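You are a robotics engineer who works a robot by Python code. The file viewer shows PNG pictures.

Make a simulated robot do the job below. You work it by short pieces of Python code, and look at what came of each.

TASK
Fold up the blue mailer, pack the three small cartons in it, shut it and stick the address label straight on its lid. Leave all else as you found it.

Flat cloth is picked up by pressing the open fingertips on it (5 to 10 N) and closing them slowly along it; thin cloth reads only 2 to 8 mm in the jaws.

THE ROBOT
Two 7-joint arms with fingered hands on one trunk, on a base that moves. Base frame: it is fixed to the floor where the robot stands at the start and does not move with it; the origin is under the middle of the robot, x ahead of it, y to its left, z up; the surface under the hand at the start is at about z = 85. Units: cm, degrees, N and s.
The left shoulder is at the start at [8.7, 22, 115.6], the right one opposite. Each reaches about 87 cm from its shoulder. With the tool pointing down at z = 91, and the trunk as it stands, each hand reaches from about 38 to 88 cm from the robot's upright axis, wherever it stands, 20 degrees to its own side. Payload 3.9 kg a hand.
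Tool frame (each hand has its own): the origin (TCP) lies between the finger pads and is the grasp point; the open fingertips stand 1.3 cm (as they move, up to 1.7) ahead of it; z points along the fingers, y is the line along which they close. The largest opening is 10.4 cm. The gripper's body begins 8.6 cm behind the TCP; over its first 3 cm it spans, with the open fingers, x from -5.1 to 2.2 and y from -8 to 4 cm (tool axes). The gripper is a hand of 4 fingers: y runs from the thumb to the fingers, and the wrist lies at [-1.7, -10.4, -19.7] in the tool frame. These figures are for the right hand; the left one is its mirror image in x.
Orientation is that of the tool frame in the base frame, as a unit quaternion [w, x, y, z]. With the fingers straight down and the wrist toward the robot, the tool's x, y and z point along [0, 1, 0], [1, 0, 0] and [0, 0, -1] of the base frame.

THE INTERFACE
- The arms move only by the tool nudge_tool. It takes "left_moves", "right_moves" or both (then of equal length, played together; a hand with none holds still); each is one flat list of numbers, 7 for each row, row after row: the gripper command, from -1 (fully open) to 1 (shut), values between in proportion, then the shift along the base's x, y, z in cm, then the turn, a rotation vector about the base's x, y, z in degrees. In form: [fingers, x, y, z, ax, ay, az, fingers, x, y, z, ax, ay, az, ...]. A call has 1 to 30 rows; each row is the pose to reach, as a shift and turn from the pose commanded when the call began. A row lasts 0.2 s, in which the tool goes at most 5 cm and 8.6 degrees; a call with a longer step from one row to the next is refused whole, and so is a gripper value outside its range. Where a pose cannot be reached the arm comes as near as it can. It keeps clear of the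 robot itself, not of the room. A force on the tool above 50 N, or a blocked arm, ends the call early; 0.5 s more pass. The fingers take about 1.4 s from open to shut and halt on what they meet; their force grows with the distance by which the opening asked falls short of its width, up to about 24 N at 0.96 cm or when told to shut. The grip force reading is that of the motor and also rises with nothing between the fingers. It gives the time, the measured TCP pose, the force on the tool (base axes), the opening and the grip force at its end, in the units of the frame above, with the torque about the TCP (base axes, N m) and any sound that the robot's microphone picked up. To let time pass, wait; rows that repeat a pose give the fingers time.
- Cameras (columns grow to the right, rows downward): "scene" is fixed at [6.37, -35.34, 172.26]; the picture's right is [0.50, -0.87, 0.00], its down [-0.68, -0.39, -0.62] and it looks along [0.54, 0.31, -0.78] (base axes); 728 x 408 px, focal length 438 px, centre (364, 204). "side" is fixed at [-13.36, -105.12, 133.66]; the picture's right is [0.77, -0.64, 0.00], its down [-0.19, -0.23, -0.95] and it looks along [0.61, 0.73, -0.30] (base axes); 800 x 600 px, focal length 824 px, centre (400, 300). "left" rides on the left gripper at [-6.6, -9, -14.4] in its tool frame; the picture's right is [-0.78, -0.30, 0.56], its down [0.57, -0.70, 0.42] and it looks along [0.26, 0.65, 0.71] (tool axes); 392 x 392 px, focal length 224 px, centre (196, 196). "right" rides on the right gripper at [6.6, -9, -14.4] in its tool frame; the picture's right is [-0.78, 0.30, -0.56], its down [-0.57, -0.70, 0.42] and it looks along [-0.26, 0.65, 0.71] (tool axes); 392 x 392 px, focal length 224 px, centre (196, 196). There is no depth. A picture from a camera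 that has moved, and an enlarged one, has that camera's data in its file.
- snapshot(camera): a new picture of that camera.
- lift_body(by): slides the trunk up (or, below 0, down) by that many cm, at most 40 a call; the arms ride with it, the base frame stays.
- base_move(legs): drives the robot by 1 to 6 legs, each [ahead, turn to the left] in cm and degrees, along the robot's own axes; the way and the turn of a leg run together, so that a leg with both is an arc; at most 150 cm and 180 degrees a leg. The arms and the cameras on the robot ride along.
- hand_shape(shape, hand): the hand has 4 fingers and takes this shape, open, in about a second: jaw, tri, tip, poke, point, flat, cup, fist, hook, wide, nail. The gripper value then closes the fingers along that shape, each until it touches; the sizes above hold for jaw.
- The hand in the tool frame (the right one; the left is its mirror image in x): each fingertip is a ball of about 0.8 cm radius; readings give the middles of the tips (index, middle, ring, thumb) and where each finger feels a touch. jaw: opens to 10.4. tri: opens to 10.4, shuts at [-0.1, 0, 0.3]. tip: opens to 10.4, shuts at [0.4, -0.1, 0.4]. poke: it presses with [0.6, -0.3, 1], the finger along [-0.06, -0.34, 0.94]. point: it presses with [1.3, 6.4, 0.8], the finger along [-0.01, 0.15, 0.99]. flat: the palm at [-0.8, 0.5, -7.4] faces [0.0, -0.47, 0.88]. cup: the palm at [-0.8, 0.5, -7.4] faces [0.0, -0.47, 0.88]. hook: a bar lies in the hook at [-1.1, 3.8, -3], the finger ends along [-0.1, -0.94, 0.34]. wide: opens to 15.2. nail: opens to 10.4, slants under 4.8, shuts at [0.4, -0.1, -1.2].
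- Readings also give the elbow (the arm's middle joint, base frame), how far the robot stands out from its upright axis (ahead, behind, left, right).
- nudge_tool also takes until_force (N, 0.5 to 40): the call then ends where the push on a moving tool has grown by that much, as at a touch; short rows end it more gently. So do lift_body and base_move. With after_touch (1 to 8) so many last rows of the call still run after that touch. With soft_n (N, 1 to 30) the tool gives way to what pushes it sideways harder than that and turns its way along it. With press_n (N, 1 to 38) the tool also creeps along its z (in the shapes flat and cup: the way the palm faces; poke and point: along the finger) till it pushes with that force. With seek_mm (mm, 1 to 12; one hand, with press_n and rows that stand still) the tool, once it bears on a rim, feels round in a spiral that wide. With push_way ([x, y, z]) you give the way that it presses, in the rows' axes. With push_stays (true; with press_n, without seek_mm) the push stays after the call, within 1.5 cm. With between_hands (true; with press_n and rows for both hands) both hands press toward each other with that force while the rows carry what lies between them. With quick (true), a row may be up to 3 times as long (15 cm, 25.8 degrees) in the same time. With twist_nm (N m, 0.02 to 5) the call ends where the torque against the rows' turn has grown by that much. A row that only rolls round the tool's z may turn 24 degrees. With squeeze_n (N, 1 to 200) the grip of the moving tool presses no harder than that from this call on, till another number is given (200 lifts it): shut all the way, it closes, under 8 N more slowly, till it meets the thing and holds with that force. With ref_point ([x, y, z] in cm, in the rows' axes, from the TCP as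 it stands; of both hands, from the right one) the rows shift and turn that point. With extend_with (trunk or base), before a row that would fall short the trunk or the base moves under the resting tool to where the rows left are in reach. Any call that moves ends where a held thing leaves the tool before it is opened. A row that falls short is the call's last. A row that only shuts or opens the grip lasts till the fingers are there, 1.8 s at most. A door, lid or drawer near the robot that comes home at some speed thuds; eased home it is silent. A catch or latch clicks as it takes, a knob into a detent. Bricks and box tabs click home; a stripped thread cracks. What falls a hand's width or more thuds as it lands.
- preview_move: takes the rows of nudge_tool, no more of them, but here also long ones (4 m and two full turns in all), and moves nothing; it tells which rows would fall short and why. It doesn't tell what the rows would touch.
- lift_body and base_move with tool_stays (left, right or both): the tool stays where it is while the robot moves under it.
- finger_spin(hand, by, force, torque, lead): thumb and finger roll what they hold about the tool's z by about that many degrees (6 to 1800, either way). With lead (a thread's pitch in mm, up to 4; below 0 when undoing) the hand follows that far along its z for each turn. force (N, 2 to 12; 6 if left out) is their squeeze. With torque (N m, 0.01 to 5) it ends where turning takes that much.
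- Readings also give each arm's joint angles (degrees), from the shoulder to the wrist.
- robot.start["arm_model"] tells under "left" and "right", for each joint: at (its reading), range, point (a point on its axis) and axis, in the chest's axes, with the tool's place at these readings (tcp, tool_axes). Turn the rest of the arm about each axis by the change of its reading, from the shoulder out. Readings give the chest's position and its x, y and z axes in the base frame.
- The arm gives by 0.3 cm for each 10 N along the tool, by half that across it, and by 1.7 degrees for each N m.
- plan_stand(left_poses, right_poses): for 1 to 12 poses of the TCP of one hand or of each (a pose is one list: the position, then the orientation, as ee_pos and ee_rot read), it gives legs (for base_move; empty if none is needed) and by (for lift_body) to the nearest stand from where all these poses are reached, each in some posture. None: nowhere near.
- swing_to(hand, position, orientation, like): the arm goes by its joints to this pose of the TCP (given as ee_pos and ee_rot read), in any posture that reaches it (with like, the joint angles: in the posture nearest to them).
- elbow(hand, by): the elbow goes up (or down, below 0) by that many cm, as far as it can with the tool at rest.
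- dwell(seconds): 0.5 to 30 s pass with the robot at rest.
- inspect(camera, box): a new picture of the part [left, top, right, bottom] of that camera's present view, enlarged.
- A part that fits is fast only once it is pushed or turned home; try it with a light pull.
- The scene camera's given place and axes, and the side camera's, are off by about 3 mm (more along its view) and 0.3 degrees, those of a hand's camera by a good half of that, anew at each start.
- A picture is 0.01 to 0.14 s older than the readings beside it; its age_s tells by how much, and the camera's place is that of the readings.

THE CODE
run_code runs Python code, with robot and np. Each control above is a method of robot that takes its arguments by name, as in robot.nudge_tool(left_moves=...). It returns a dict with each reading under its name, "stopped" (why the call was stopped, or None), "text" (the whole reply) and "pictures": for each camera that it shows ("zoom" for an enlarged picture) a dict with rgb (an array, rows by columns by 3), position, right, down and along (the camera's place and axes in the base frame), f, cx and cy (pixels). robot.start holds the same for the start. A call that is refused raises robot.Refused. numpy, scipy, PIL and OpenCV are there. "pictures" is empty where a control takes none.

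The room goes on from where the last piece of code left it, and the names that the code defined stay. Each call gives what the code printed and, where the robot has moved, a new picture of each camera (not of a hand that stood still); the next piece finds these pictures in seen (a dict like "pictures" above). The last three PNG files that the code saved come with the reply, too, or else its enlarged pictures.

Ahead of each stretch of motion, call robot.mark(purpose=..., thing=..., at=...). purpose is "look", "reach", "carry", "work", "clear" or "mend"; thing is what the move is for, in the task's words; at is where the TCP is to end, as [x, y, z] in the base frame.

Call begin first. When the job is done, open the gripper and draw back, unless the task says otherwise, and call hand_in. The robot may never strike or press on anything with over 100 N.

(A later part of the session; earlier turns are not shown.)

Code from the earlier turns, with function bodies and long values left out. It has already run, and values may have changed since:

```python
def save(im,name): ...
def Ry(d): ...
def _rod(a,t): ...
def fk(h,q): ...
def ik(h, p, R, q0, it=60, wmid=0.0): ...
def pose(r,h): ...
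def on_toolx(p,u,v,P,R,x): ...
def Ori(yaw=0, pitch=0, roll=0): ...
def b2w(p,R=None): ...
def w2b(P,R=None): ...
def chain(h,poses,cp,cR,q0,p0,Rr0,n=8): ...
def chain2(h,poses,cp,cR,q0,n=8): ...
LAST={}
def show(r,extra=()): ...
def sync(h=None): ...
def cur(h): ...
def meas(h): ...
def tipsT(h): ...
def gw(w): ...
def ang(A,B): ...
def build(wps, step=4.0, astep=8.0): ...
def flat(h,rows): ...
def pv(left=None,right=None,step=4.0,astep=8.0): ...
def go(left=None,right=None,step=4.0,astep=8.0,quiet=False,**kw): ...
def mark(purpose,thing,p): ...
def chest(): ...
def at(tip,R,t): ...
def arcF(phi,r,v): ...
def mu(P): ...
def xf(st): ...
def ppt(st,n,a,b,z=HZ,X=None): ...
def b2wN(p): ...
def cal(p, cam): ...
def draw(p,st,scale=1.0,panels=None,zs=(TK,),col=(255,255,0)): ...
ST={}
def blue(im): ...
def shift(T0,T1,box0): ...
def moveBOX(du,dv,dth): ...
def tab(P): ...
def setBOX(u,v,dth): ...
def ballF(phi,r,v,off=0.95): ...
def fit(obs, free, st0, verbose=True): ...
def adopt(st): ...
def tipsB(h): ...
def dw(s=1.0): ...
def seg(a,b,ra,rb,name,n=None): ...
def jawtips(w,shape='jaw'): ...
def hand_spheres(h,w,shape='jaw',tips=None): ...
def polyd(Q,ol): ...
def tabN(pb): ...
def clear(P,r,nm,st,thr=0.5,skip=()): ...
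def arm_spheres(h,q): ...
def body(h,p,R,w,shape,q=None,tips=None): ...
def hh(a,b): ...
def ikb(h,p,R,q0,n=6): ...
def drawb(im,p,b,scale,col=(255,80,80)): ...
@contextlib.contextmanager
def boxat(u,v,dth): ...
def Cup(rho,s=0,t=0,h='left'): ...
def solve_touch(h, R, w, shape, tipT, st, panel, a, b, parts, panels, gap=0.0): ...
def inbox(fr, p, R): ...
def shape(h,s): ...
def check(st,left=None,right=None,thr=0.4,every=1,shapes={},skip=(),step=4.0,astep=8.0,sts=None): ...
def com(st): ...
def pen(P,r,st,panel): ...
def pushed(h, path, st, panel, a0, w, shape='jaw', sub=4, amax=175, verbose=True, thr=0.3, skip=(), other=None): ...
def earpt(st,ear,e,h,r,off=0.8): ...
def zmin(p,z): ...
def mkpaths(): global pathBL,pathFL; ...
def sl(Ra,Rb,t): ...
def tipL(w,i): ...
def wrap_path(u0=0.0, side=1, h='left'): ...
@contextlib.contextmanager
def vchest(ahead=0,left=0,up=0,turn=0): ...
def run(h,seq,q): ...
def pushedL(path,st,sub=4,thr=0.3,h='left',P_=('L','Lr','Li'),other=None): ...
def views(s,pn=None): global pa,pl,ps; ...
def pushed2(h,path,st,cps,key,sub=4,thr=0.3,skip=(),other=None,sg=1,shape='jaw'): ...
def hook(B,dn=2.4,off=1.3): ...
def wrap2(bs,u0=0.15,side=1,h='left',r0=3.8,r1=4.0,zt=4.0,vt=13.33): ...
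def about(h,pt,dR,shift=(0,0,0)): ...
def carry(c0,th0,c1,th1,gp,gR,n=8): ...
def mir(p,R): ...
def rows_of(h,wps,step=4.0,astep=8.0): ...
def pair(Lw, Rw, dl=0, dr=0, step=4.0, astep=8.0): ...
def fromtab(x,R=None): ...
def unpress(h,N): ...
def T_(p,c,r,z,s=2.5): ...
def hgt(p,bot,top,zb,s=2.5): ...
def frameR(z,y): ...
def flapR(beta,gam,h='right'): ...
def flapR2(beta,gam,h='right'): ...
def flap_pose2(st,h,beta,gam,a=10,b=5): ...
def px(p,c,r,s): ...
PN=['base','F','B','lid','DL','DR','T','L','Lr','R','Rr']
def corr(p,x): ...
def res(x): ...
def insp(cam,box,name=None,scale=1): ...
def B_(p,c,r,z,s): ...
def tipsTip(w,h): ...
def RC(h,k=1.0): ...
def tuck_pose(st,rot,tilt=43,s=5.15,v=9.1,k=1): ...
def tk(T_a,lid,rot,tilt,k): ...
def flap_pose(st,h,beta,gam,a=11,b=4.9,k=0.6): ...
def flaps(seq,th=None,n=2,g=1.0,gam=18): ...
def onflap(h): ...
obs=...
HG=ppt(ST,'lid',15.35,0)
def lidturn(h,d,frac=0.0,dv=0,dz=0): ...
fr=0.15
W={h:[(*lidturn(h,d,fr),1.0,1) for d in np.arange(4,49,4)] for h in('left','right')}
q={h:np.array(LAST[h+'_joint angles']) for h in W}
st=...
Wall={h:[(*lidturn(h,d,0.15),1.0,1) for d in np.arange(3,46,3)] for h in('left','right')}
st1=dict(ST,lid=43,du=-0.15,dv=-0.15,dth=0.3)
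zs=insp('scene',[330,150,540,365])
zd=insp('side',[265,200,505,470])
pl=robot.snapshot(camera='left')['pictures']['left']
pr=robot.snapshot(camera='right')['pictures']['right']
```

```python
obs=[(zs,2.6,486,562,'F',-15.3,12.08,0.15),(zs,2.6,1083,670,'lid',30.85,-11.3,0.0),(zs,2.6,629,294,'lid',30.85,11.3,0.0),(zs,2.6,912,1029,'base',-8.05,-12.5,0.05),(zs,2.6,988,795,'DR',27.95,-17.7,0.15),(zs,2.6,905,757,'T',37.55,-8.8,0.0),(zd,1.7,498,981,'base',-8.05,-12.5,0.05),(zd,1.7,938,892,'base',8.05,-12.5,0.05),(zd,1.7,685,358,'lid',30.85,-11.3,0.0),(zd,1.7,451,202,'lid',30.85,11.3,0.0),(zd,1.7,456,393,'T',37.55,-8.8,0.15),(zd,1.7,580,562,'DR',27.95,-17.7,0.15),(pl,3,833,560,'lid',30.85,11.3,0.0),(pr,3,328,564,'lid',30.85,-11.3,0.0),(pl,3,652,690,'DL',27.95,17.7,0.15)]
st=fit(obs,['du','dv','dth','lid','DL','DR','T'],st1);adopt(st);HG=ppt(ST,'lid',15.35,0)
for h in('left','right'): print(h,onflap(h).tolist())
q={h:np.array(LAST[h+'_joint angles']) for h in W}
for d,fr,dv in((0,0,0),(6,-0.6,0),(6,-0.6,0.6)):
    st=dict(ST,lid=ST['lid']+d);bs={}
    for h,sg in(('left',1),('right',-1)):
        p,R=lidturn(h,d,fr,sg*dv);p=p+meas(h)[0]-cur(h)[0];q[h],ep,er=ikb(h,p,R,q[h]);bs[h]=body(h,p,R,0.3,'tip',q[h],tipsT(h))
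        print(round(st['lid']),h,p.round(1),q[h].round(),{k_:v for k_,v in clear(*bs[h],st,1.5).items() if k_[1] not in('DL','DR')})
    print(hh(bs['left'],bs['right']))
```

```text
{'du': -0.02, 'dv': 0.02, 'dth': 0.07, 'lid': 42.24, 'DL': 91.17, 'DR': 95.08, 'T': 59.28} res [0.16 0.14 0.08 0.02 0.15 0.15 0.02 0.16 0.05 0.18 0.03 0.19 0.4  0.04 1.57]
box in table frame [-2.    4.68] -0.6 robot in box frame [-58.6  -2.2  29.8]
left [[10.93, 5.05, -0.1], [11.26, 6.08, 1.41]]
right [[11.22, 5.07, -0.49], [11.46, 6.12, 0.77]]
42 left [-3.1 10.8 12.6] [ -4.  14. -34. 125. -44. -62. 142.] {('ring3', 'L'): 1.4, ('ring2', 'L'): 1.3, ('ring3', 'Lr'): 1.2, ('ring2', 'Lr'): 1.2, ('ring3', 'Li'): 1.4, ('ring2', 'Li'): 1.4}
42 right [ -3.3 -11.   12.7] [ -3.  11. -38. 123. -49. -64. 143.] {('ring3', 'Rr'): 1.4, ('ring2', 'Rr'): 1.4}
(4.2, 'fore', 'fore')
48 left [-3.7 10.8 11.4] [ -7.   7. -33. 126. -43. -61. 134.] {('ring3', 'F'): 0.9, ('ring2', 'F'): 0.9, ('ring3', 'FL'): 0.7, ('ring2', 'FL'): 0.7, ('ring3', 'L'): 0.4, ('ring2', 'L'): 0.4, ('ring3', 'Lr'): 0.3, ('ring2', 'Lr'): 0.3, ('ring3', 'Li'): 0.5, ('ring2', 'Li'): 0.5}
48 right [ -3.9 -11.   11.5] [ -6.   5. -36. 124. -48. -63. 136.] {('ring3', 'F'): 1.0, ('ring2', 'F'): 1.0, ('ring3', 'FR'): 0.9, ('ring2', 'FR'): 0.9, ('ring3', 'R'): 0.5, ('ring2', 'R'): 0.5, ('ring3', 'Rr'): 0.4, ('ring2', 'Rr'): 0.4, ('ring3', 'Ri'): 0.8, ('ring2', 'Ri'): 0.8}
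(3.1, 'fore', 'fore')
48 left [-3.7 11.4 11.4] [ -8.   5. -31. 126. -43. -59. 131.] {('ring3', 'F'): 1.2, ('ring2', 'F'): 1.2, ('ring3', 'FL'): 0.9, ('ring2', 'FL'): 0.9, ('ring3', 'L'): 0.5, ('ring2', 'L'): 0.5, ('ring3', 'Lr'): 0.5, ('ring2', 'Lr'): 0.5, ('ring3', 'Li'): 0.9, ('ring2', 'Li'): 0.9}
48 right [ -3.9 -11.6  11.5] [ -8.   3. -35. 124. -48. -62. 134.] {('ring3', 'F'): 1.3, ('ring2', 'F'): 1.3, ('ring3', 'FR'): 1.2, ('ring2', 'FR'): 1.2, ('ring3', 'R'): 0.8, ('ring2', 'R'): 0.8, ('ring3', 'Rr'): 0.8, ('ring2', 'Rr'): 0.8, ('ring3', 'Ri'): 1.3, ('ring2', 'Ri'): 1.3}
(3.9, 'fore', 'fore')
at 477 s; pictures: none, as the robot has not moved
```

```python
W={h:[(*lidturn(h,2.5,-0.6),1.0,1),(*lidturn(h,5,-0.6),1.0,1),(*lidturn(h,5,-0.6,sg*0.75),1.0,3)] for h,sg in(('left',1),('right',-1))}
r=go(**W,squeeze_n=8.5)
st1=dict(ST,lid=47.5,DL=89,DR=89)
zs=insp('scene',[330,150,540,365]);save(draw(zs,st1,2.6,PN)[:, 400:1500],'a.png')
zd=insp('side',[265,200,505,470]);save(draw(zd,st1,1.7,PN),'c.png')
```

```text
t 478.7 stopped: None
left p [-3.41 11.24 11.38] F [-0.1  3.1  2.7] w 0.01 g 8.7 q [  1  27 -39 127 -38 -70 151]
    tips [[-2.6, 11.67, 11.84], [-8.86, 13.59, 11.75], [-10.13, 13.59, 10.23], [-3.54, 10.28, 11.73]]
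right p [ -3.74 -11.76  11.46] F [-1.  -3.9  2. ] w 0.0 g 8.6 q [  2  21 -42 125 -43 -72 150]
    tips [[-2.87, -12.08, 11.91], [-8.99, -14.1, 11.96], [-10.36, -14.23, 10.3], [-3.8, -10.67, 11.72]]
  > left_touch : [[-0.6, 0.17, 0.58], None, None, [-0.35, -0.7, -0.63]]
  > right_touch : [[0.64, 0.14, 0.66], None, None, [0.34, -0.82, -0.6]]
  > left joints allow a turn about the tool's z of : [240.0, -70.0]
  > right joints allow a turn about the tool's z of : [60.0, -190.0]
at 479 s; pictures: scene, right, left, side, a.png, c.png
```

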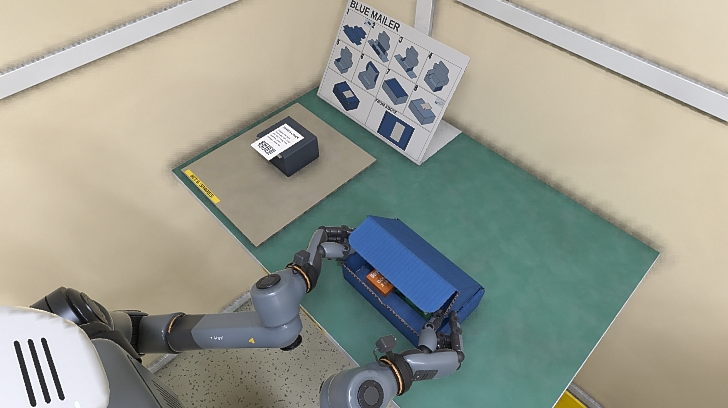

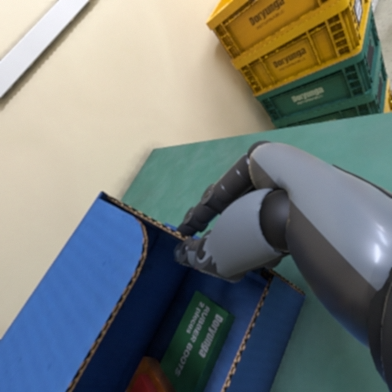

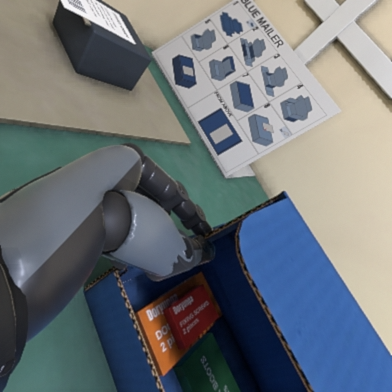

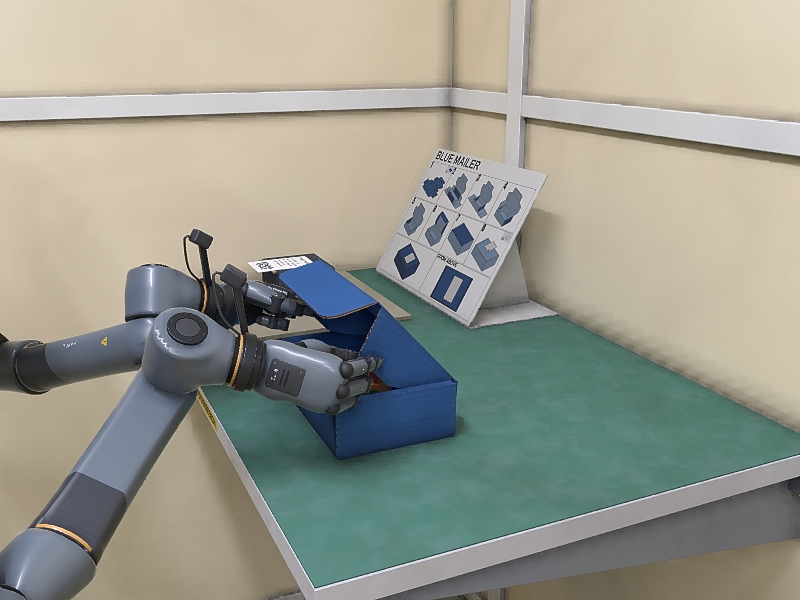

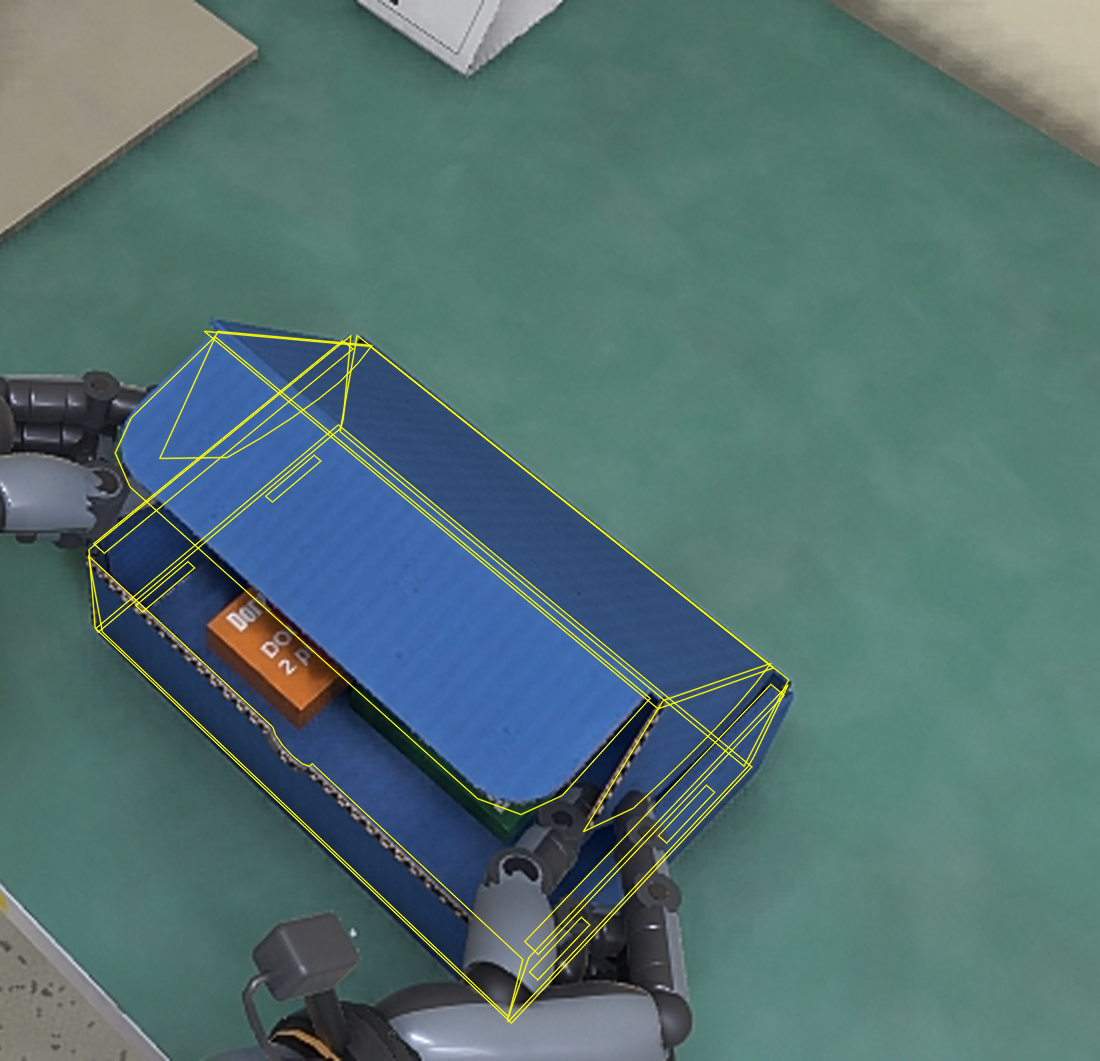

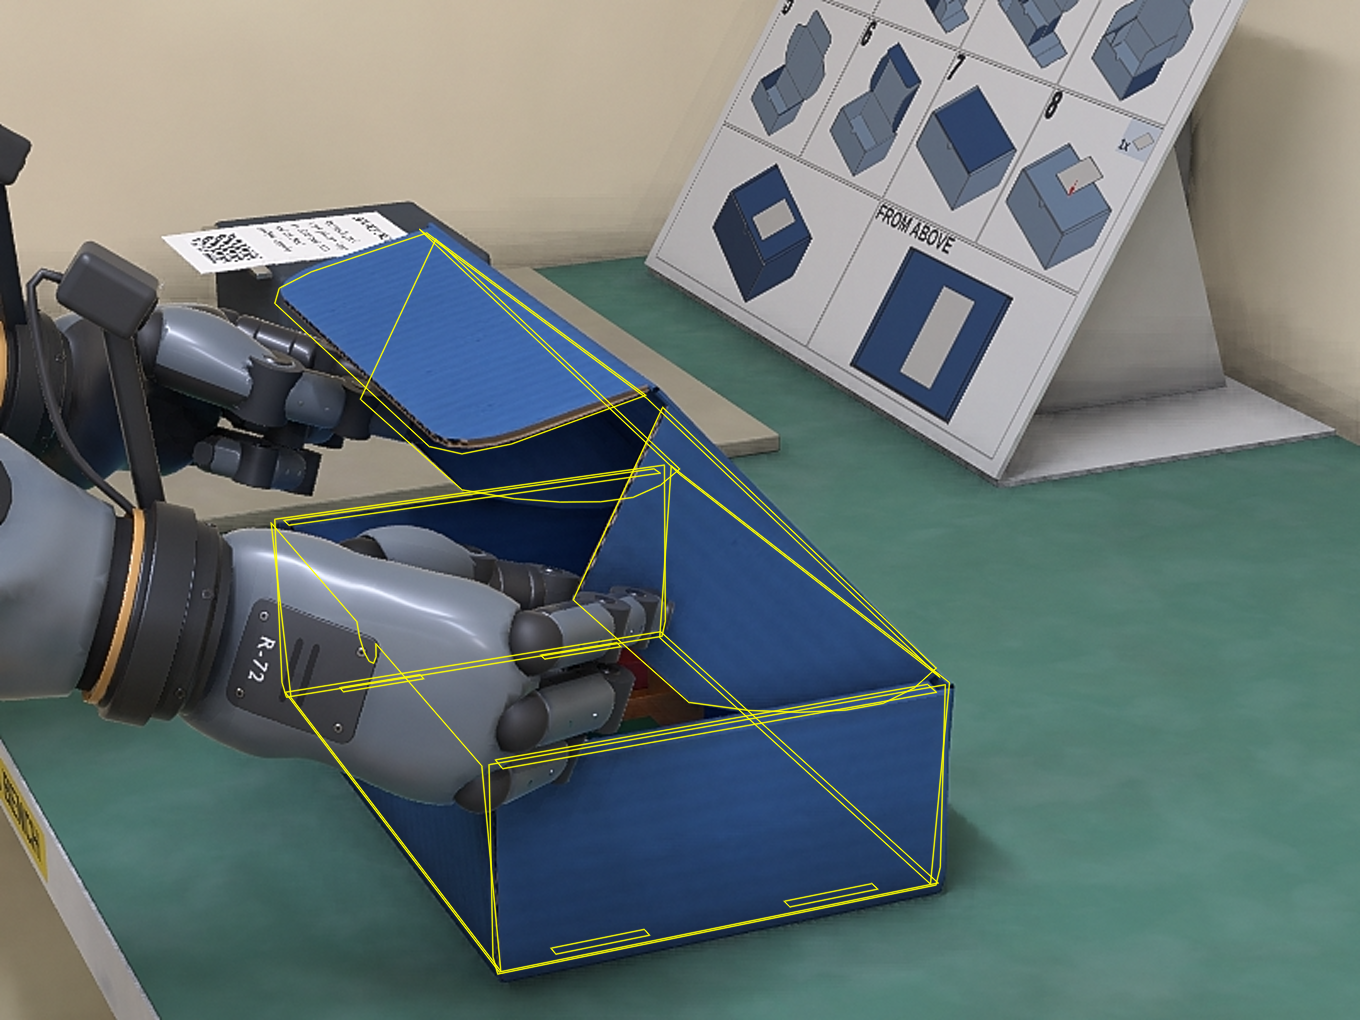

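```python
ST.update(lid=47,DL=89,DR=89,T=59)
p0,R0_=cur('right');RP=Ori(30,10);POKE=np.array([0.6,-0.3,0.2])
def lidpt(st,a,v,off=0.95): 
    return ppt(st,'lid',15.35+a,v,0.15-off)
tgt=lidpt(ST,13.6,-0.5);print(tgt,ppt(ST,'lid',30.85,0))
pre=at(tgt+[0.3,-1.0,4.2],RP,POKE);g=gw(3.4)
Rw=[(p0+[0,-0.1,0.1],R0_,gw(1.7),1),(p0+[-0.2,-0.1,0.3],R0_,g,2),(p0+[-3.6,-1.2,1.1],R0_,g,2),(p0+[-5.5,-5.5,2.5],sl(R0_,RP,0.12),g,3),(np.array([-7.5,-19.5,19.5]),sl(R0_,RP,0.45),g,5),(np.array([-3,-13,24.5]),sl(R0_,RP,0.8),g,5),(pre+[0,-3.5,1.5],RP,g,3),(pre,RP,g,1)]
check(ST,right=Rw,thr=0.8,skip=());r=pv(right=Rw)
```

```text
[-0.10021471 -0.5        18.13254726] [-2.09022036  0.         18.87576831]
0.5 ('right', [-3.2, -11.5, 11.1], {('thumb2', 'DR'): 0.2, ('index2', 'DR'): 0.8, ('index3', 'DR'): -0.5, ('thumb3', 'DR'): 0.0, ('ring3', 'R'): 0.4, ('ring2', 'R'): 0.4, ('ring3', 'Rr'): 0.4, ('ring2', 'Rr'): 0.4})
1.0 ('right', [-3.2, -11.6, 11.2], {('thumb2', 'DR'): 0.1, ('index3', 'DR'): -0.5, ('thumb3', 'DR'): -0.0, ('ring3', 'R'): 0.5, ('ring2', 'R'): 0.5, ('ring3', 'Rr'): 0.5, ('ring2', 'Rr'): 0.5})
1.5 ('right', [-3.3, -11.6, 11.2], {('thumb2', 'DR'): 0.1, ('index3', 'DR'): -0.5, ('thumb3', 'DR'): -0.0, ('ring3', 'R'): 0.5, ('ring2', 'R'): 0.5, ('ring3', 'Rr'): 0.5, ('ring2', 'Rr'): 0.5})
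2.0 ('right', [-3.3, -11.6, 11.3], {('thumb2', 'DR'): 0.1, ('index3', 'DR'): -0.5, ('thumb3', 'DR'): -0.0, ('ring3', 'R'): 0.6, ('ring2', 'R'): 0.6, ('ring3', 'Rr'): 0.6, ('ring2', 'Rr'): 0.6})
2.5 ('right', [-3.4, -11.6, 11.3], {('thumb2', 'DR'): 0.1, ('index3', 'DR'): -0.5, ('thumb3', 'DR'): -0.0, ('ring3', 'R'): 0.6, ('ring2', 'R'): 0.6, ('ring3', 'Rr'): 0.6, ('ring2', 'Rr'): 0.6})
3.0 ('right', [-3.4, -11.6, 11.4], {('thumb2', 'DR'): 0.2, ('index3', 'DR'): -0.5, ('thumb3', 'DR'): -0.0, ('ring3', 'R'): 0.7, ('ring2', 'R'): 0.7, ('ring3', 'Rr'): 0.6, ('ring2', 'Rr'): 0.6})
3.5 ('right', [-4.3, -11.8, 11.6], {('thumb2', 'DR'): 0.7, ('index3', 'DR'): -0.2, ('thumb3', 'DR'): -0.3})
4.0 ('right', [-5.1, -12.1, 11.8], {('index3', 'DR'): 0.1, ('thumb3', 'DR'): -0.2})
4.5 ('right', [-6.0, -12.4, 12.0], {('index3', 'DR'): 0.4, ('thumb3', 'DR'): 0.5})
8.5 ('right', 'IK', np.float64(1.4))
9.0 ('right', 'IK', np.float64(2.6))
9.5 ('right', 'IK', np.float64(3.7))
10.0 ('right', 'IK', np.float64(4.7))
10.5 ('right', 'IK', np.float64(5.5))
11.0 ('right', 'IK', np.float64(6.2))
11.5 ('right', 'IK', np.float64(6.6))
12.0 ('right', 'IK', np.float64(6.8))
12.5 ('right', 'IK', np.float64(6.7))
13.0 ('right', 'IK', np.float64(6.3))
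13.5 ('right', 'IK', np.float64(5.3))
14.0 ('right', 'IK', np.float64(4.3))
14.5 ('right', 'IK', np.float64(3.3))
15.0 ('right', 'IK', np.float64(2.4))
15.5 ('right', 'IK', np.float64(1.5))
16.0 ('right', 'IK', np.float64(0.7))
end q {'right': [61, 44, -42, 116, 50, -80, 43]}
23 rows: right hand would fall short: row 9, 10, 11, 12, 13, 14, 15, 16, 17, 18, 19, 20, 21, 22 (row 9: joint 4 at its end (1 is at the shoulder); short by 0.5 cm and 3.0 degrees; another posture of the arm reaches the last pose; with extend_with the robot looks for a place from which the rows are in reach)
at 479 s; pictures: scene, side
```

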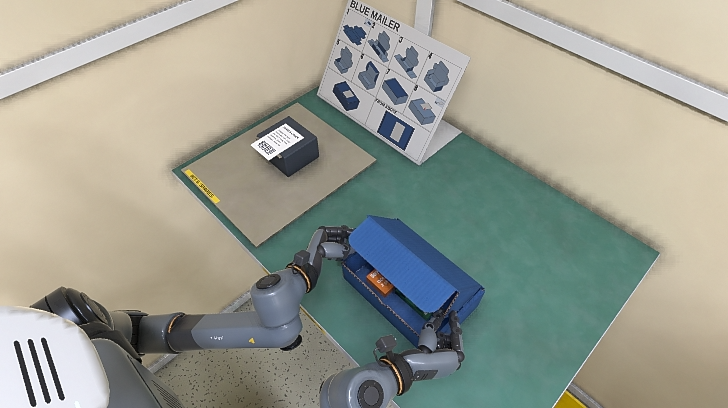

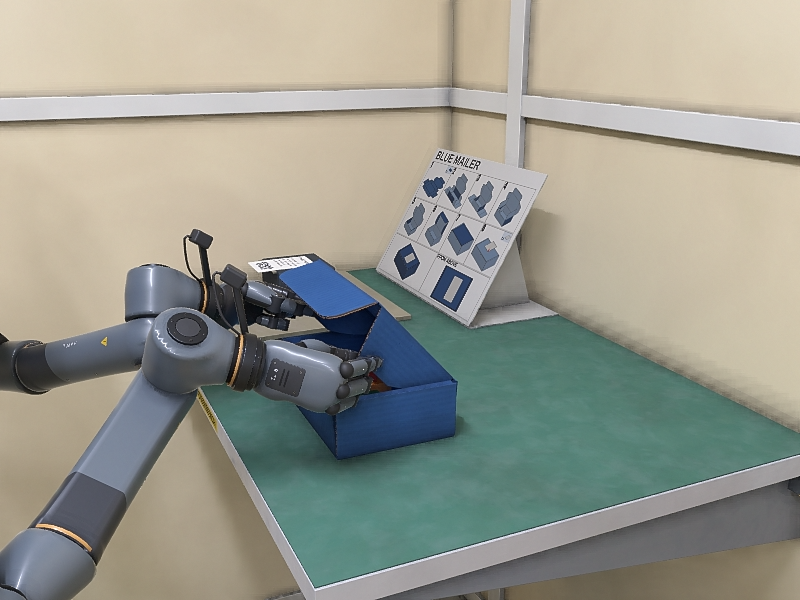

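```python
Rw=[(p0+[0,-0.2,0.15],R0_,gw(1.7),1),(p0+[-0.3,-0.2,0.4],R0_,g,2),(p0+[-3.5,-0.5,0.9],R0_,g,2),(p0+[-3.8,-3.6,1.0],R0_,g,2),(np.array([-4.5,-18,12.5]),R0_,g,2),(np.array([1.0,-19,15.5]),sl(R0_,RP,0.15),g,3),(np.array([4,-17,21.5]),sl(R0_,RP,0.45),g,4),(np.array([3,-11,24]),sl(R0_,RP,0.75),g,4),(pre,RP,g,4)]
TPc=tipsT
def check2(st,h,Wp,sh,thr=0.8,skip=(),other=True):
    rows=build({h:Wp},4.0,8.0)[h];q=np.array(LAST[h+'_joint angles']);o='left' if h=='right' else 'right'
    ob=body(o,*meas(o),0.3,LAST[o+'_shape'],np.array(LAST[o+'_joint angles']),tipsT(o));dp=meas(h)[0]-cur(h)[0]
    for i,(P,Q,g_) in enumerate(rows):
        p,R=w2b(P,Q);q,ep,er=ikb(h,p,R,q);w=10.4*(1-g_)/2
        b=body(h,p,R,w,sh,q,tipsTip(w,h) if sh=='tip' else (tipsT(h) if sh=='poke' else None));c=clear(*b,st,thr,skip);d=hh(b,ob)
        if c or d[0]<3 or ep>0.3 or q[3]>138: print(i,p.round(1),c,d,'IK' if ep>0.3 else '',q.round())
    print('end',q.round())
check2(ST,'right',Rw,'tip');r=pv(right=Rw)
```

```text
0 [ -3.2 -11.7  11.2] {('thumb2', 'DR'): 0.6, ('index3', 'DR'): 0.6, ('thumb3', 'DR'): 0.4, ('ring3', 'R'): 0.6, ('ring2', 'R'): 0.6, ('ring3', 'Rr'): 0.6, ('ring2', 'Rr'): 0.6} (5.9, 'fore', 'fore')  [ -3.  11. -37. 123. -46. -65. 141.]
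1 [ -3.4 -11.7  11.3] {('thumb3', 'DR'): 0.8, ('ring3', 'R'): 0.7, ('ring2', 'R'): 0.7, ('ring3', 'Rr'): 0.7, ('ring2', 'Rr'): 0.7} (5.6, 'fore', 'fore')  [ -7.   5. -35. 123. -48. -62. 136.]
2 [ -3.5 -11.7  11.5] {('ring3', 'R'): 0.8, ('ring2', 'R'): 0.8, ('ring3', 'Rr'): 0.8, ('ring2', 'Rr'): 0.8} (5.5, 'fore', 'fore')  [ -8.   3. -35. 124. -49. -61. 135.]
end [ 60.  42. -40. 116.  48. -81.  42.]
26 rows: every row is in reach
at 479 s; pictures: scene, side
```

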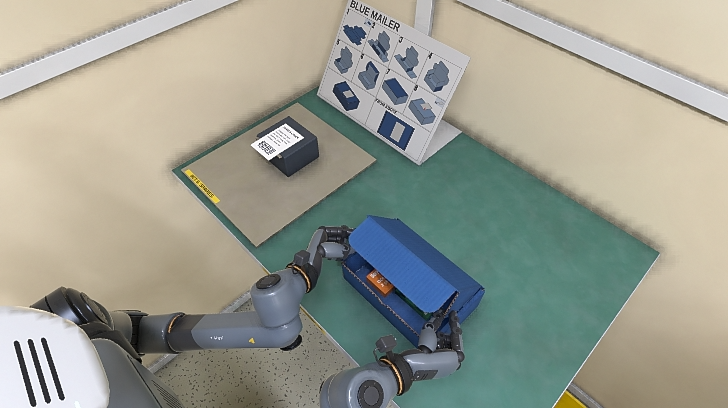

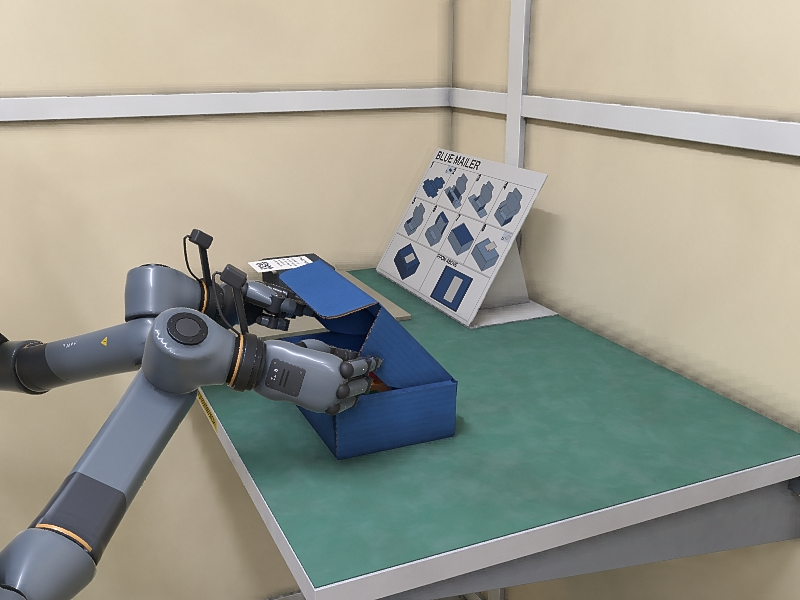

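```python
mark('reach','lid of the blue mailer',at(tgt,RP,POKE))
r=go(right=Rw[:2])
zd=insp('side',[265,200,505,470]);save(draw(zd,ST,1.7,PN),'c.png')
```

```text
t 479.7 stopped: None
left p [-3.35 11.23 11.35] F [-1.2  1.1  2.4] w 0.1 g 8.7 q [  1  27 -39 127 -38 -70 151]
    tips [[-2.54, 11.65, 11.81], [-8.79, 13.59, 11.74], [-10.07, 13.6, 10.22], [-3.37, 10.39, 11.56]]
right p [ -3.97 -11.61  11.68] F [0.2 0.5 0.4] w 1.78 g 0.0 q [  2  21 -42 126 -42 -72 149]
    tips [[-2.72, -12.99, 11.98], [-9.03, -13.76, 12.1], [-10.39, -13.75, 10.64], [-4.5, -9.82, 12.06]]
  > left_touch : [[-0.68, 0.14, 0.62], None, None, [-0.22, -0.56, -0.34]]
  > right joints allow a turn about the tool's z of : [60.0, -190.0]
at 480 s; pictures: scene, right, side, c.png
```

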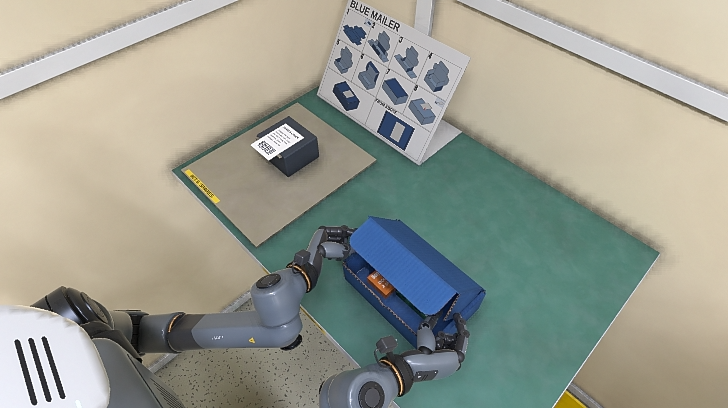

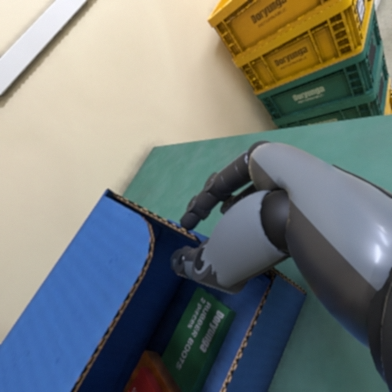

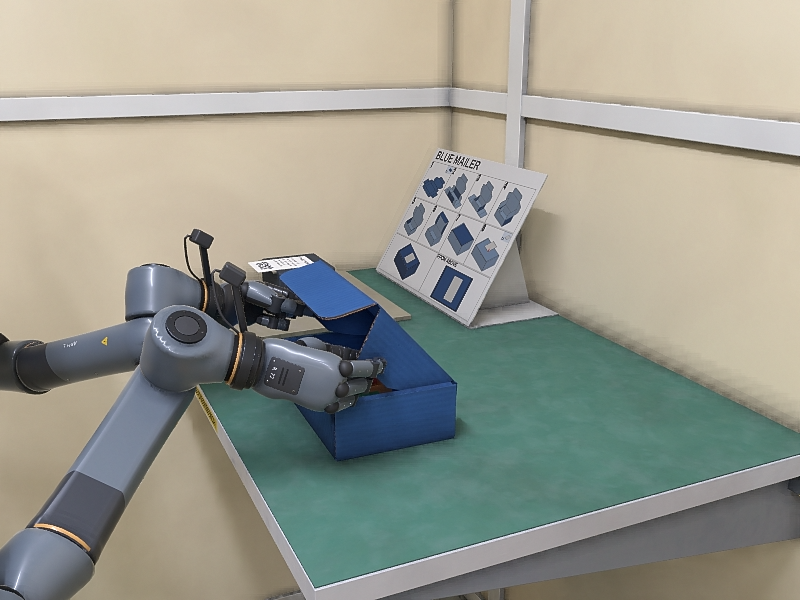

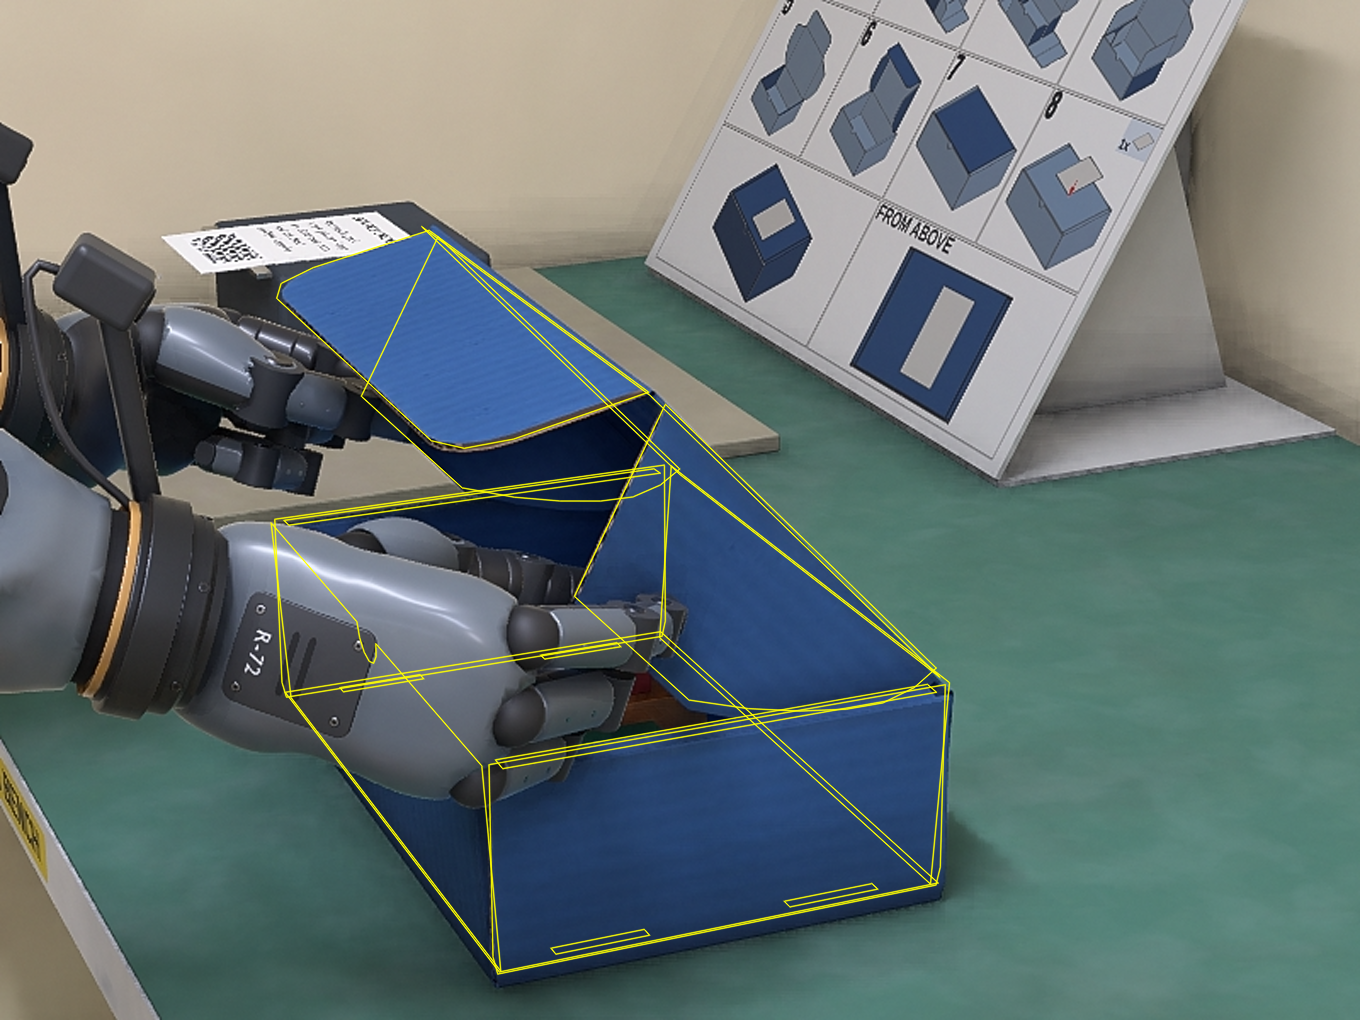

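```python
moveBOX(0,-0.5,-0.8)
p1,R1=cur('right')
Rw2=[(p1+[-3.4,-0.2,0.5],R1,g,3),(p1+[-3.7,-3.6,0.6],R1,g,2),(np.array([-4.5,-18,12.5]),R1,g,2),(np.array([1.0,-19,15.5]),sl(R1,RP,0.15),g,3),(np.array([4,-17,21.5]),sl(R1,RP,0.45),g,4),(np.array([3,-11,24.5]),sl(R1,RP,0.75),g,4),(pre+[0,0,0.5],RP,g,4)]
check2(ST,'right',Rw2,'tip');r=pv(right=Rw2)
if 'short' not in r['text']:
    r=go(right=Rw2,quiet=True)
    if not r['stopped']: r=shape('right','poke')
    show(r);print(tipsT('right'))
zs=insp('scene',[330,150,540,365]);save(draw(zs,ST,2.6,PN)[:, 400:1500],'a.png')
zd=insp('side',[265,200,505,470]);save(draw(zd,ST,1.7,PN),'c.png')
```

```text
0 [ -4.5 -11.3  11.6] {('ring3', 'R'): 0.8, ('ring2', 'R'): 0.8, ('ring3', 'Rr'): 0.7, ('ring2', 'Rr'): 0.7} (5.9, 'fore', 'fore')  [ -6.  11. -38. 127. -47. -66. 141.]
end [ 61.  44. -40. 117.  49. -82.  44.]
24 rows: every row is in reach
t 486.7 stopped: None
left p [-3.66 11.57 11.25] F [0.4 1.2 1.9] w 0.02 g 8.6 q [  2  27 -39 127 -38 -70 151]
    tips [[-2.85, 12.0, 11.71], [-9.12, 13.89, 11.66], [-10.4, 13.88, 10.15], [-3.64, 10.76, 11.47]]
right p [ 0.28 -1.79 23.13] F [-1.1 -0.2 -0.1] w 0.0 g 0.0 q [ 69  53 -50 119  56 -73  50]
    tips [[-0.65, -1.68, 23.03], [-0.09, -3.32, 27.33], [0.37, -5.21, 28.03], [-0.75, -0.4, 26.63]]
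  > left_touch : [[-0.68, 0.06, 0.53], None, None, [-0.26, -0.57, -0.37]]
[[ 0.56 -0.76 -0.03]
 [-1.13 -0.35 -4.33]
 [-3.   -0.77 -5.11]
 [ 1.72  0.41 -3.48]]
at 487 s; pictures: scene, right, side, a.png, c.png
```

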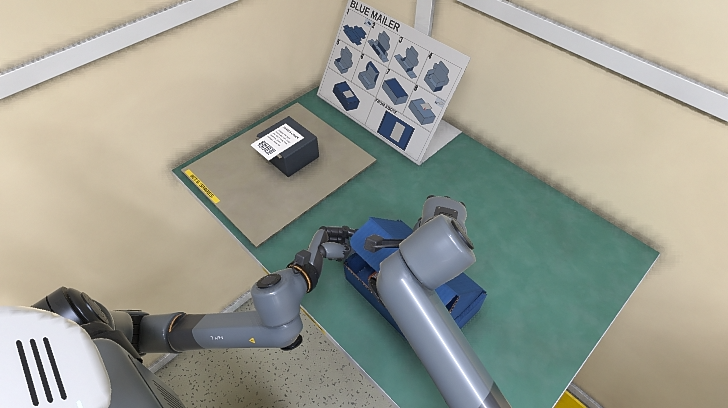

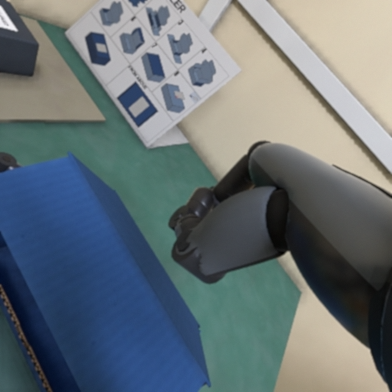

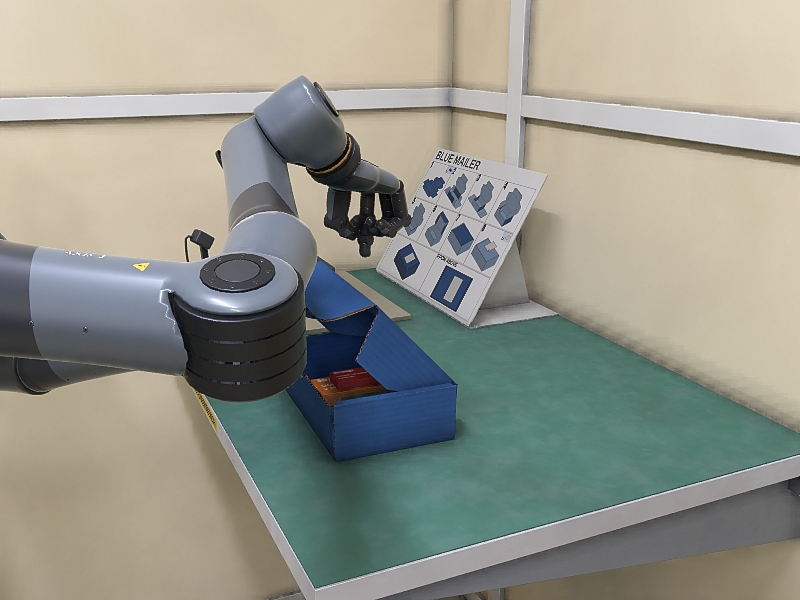

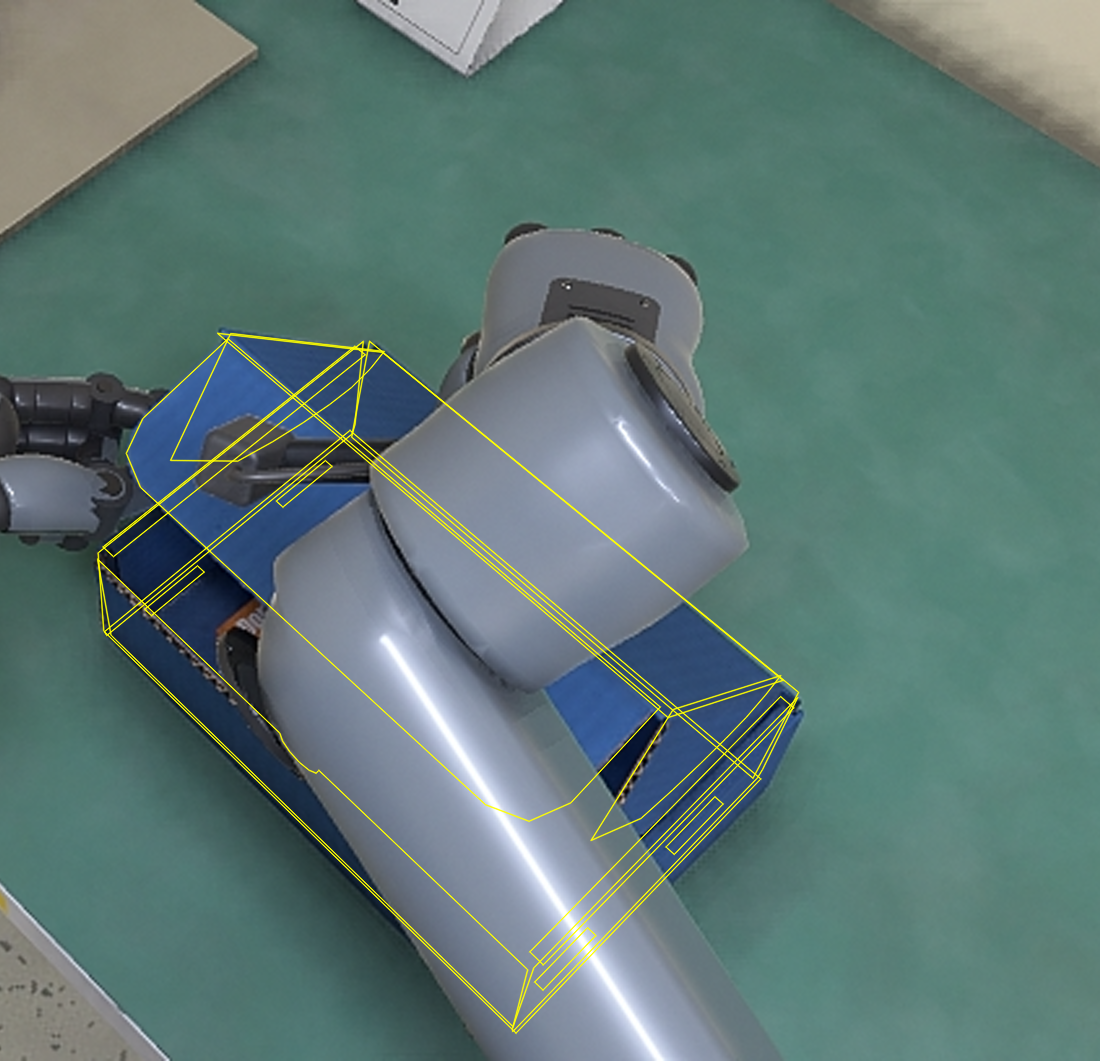

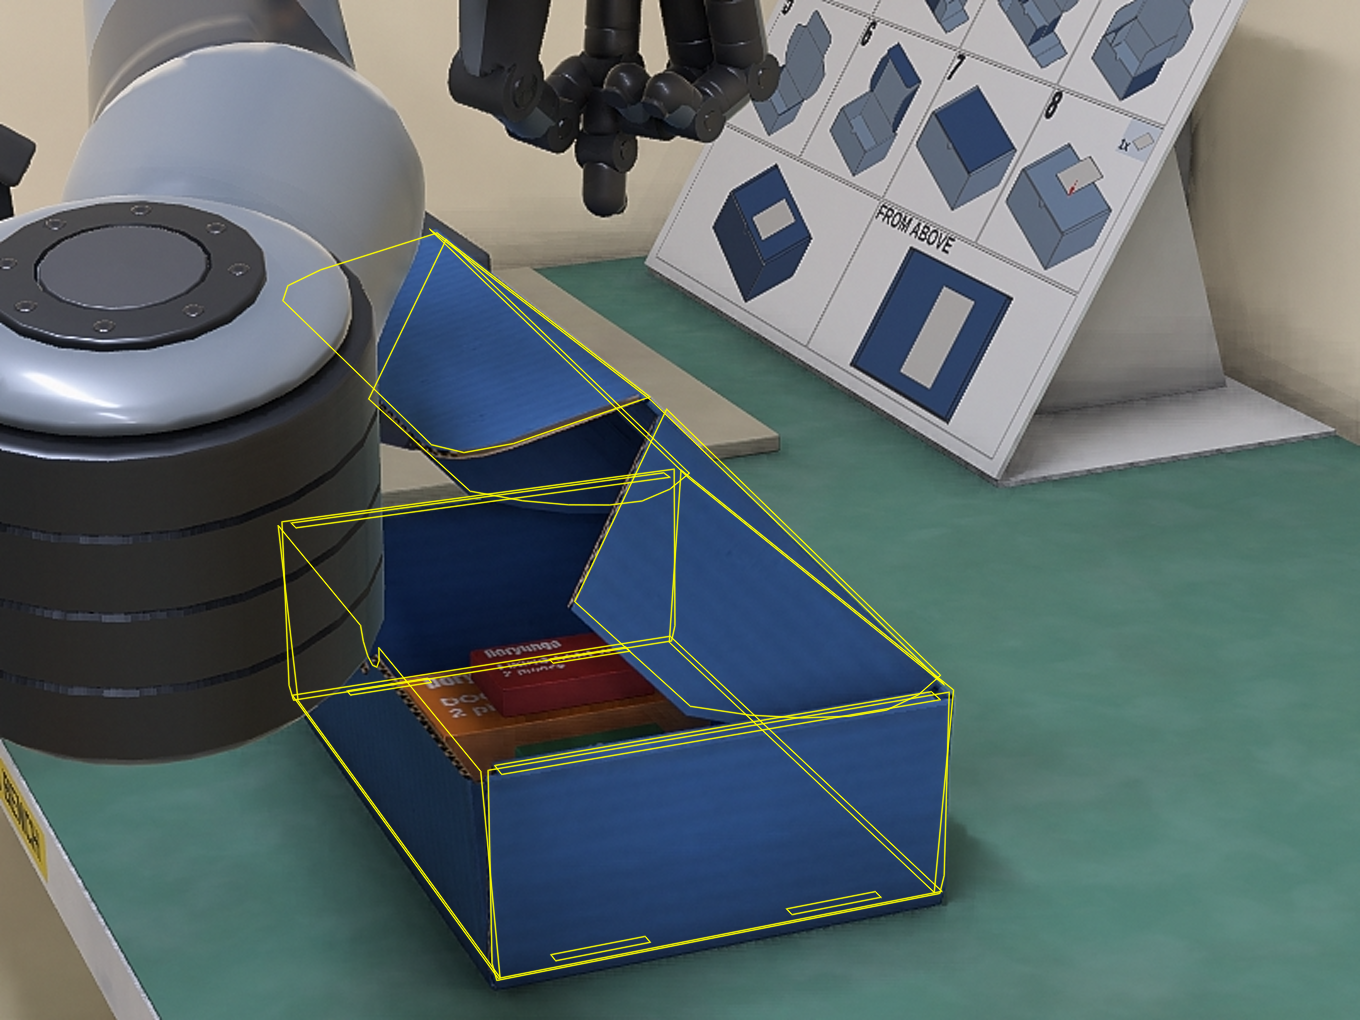

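```python
pr=robot.snapshot(camera='right')['pictures']['right'];save(draw(pr,ST,3,PN),'b.png')
r=dw(0.5) if False else None
print(tipsT('right'))
```

```text
[[ 0.56 -0.76 -0.03]
 [-1.13 -0.35 -4.33]
 [-3.   -0.77 -5.11]
 [ 1.72  0.41 -3.48]]
at 487 s; pictures: b.png
```

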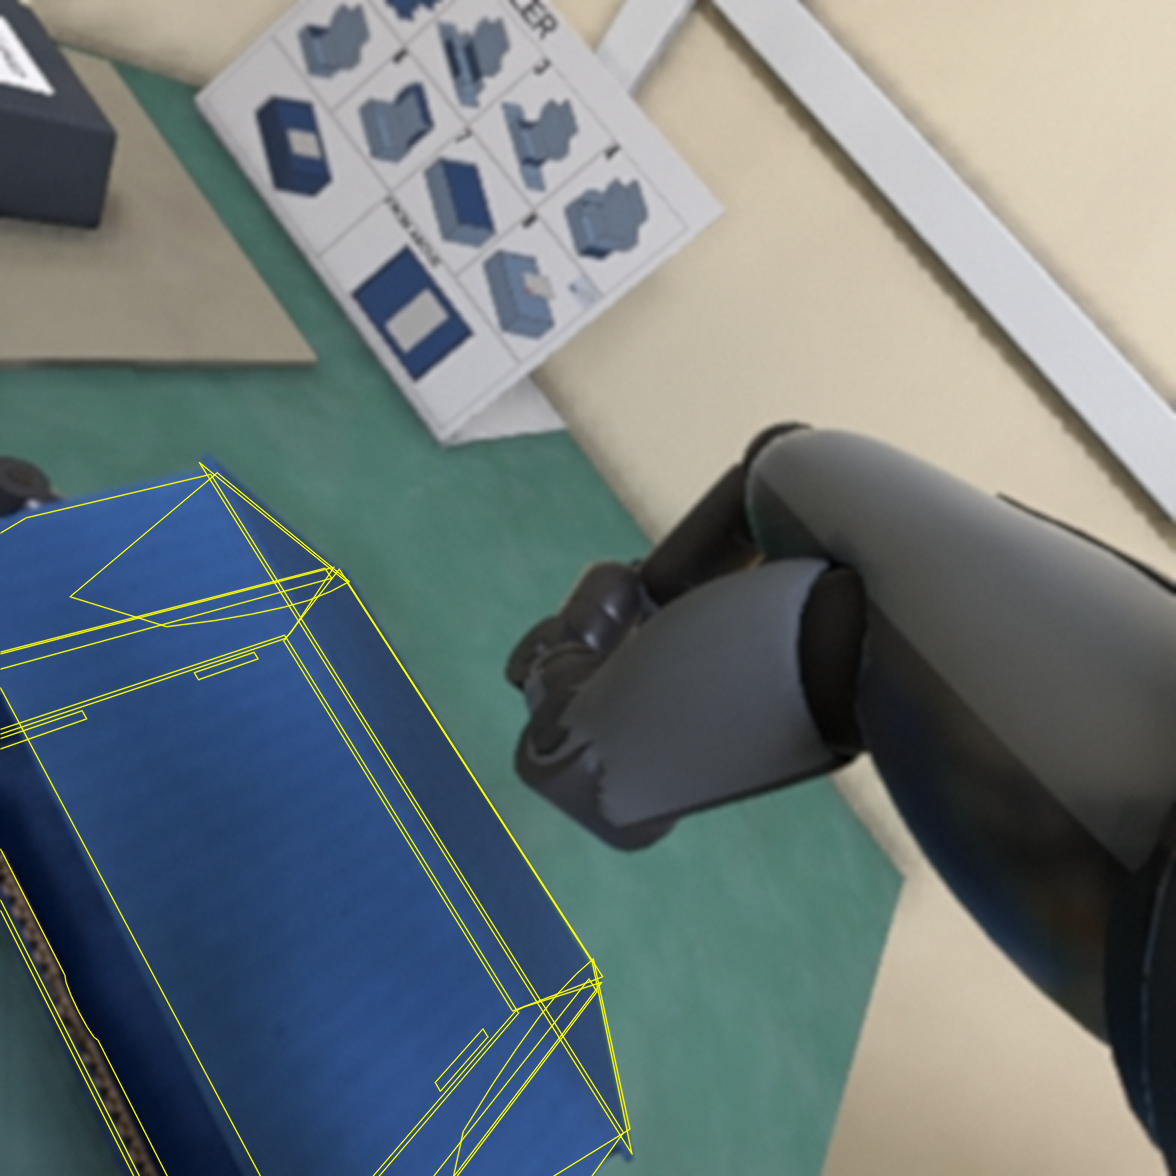

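```python
ST['lid']=47.6;POKE=np.array([0.6,-0.45,0.1])
def poke_at(lid,a=14.0,v=0.0,R=None): 
    R=RP if R is None else R;return at(lidpt(dict(ST,lid=lid),a,v),R,POKE),R
r=go(right=[(poke_at(43)[0]+[0,0,0.3],RP,-1.0,3),(*poke_at(46),-1.0,2),(*poke_at(49.3),-1.0,3)],until_force=2.0)
print(tipsT('right')[0],tipsB('right')[0],lidpt(ST,14,0))
```

```text
ended early/short in chunk 0
t 489.8 stopped: stopped in row 8 (right hand): the force on the tool changed by as much as was asked; the commanded pose now lies on the row's line, as far along as the tool got
left p [-3.65 11.55 11.24] F [-0.5 -0.5  1. ] w 0.02 g 8.7 q [  2  27 -39 127 -38 -70 151]
    tips [[-3.0, 11.86, 11.76], [-9.11, 13.87, 11.65], [-10.39, 13.86, 10.14], [-3.72, 10.63, 11.31]]
right p [-0.14 -0.28 18.54] F [-0.4  1.4 -0.5] w 0.0 g 0.0 q [ 65  50 -54 120  49 -71  53]
    tips [[-1.37, -0.31, 18.42], [-0.6, -1.84, 22.94], [0.04, -3.65, 23.72], [-1.41, 1.1, 21.95]]
  > left_touch : [[-0.71, -0.04, 0.64], None, None, [-0.13, -0.58, -0.12]]
  > right joints allow a turn about the tool's z of : [120.0, -210.0]
  > stopped in row 8 (right hand) : the force on the tool changed by as much as was asked; the commanded pose now lies on the row's line, as far along as the tool got
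[ 0.58 -1.08 -0.07] [-1.36678846 -0.31350414 18.42429689] [-0.48637835  0.         18.33208341]
at 490 s; pictures: scene, right, side
```

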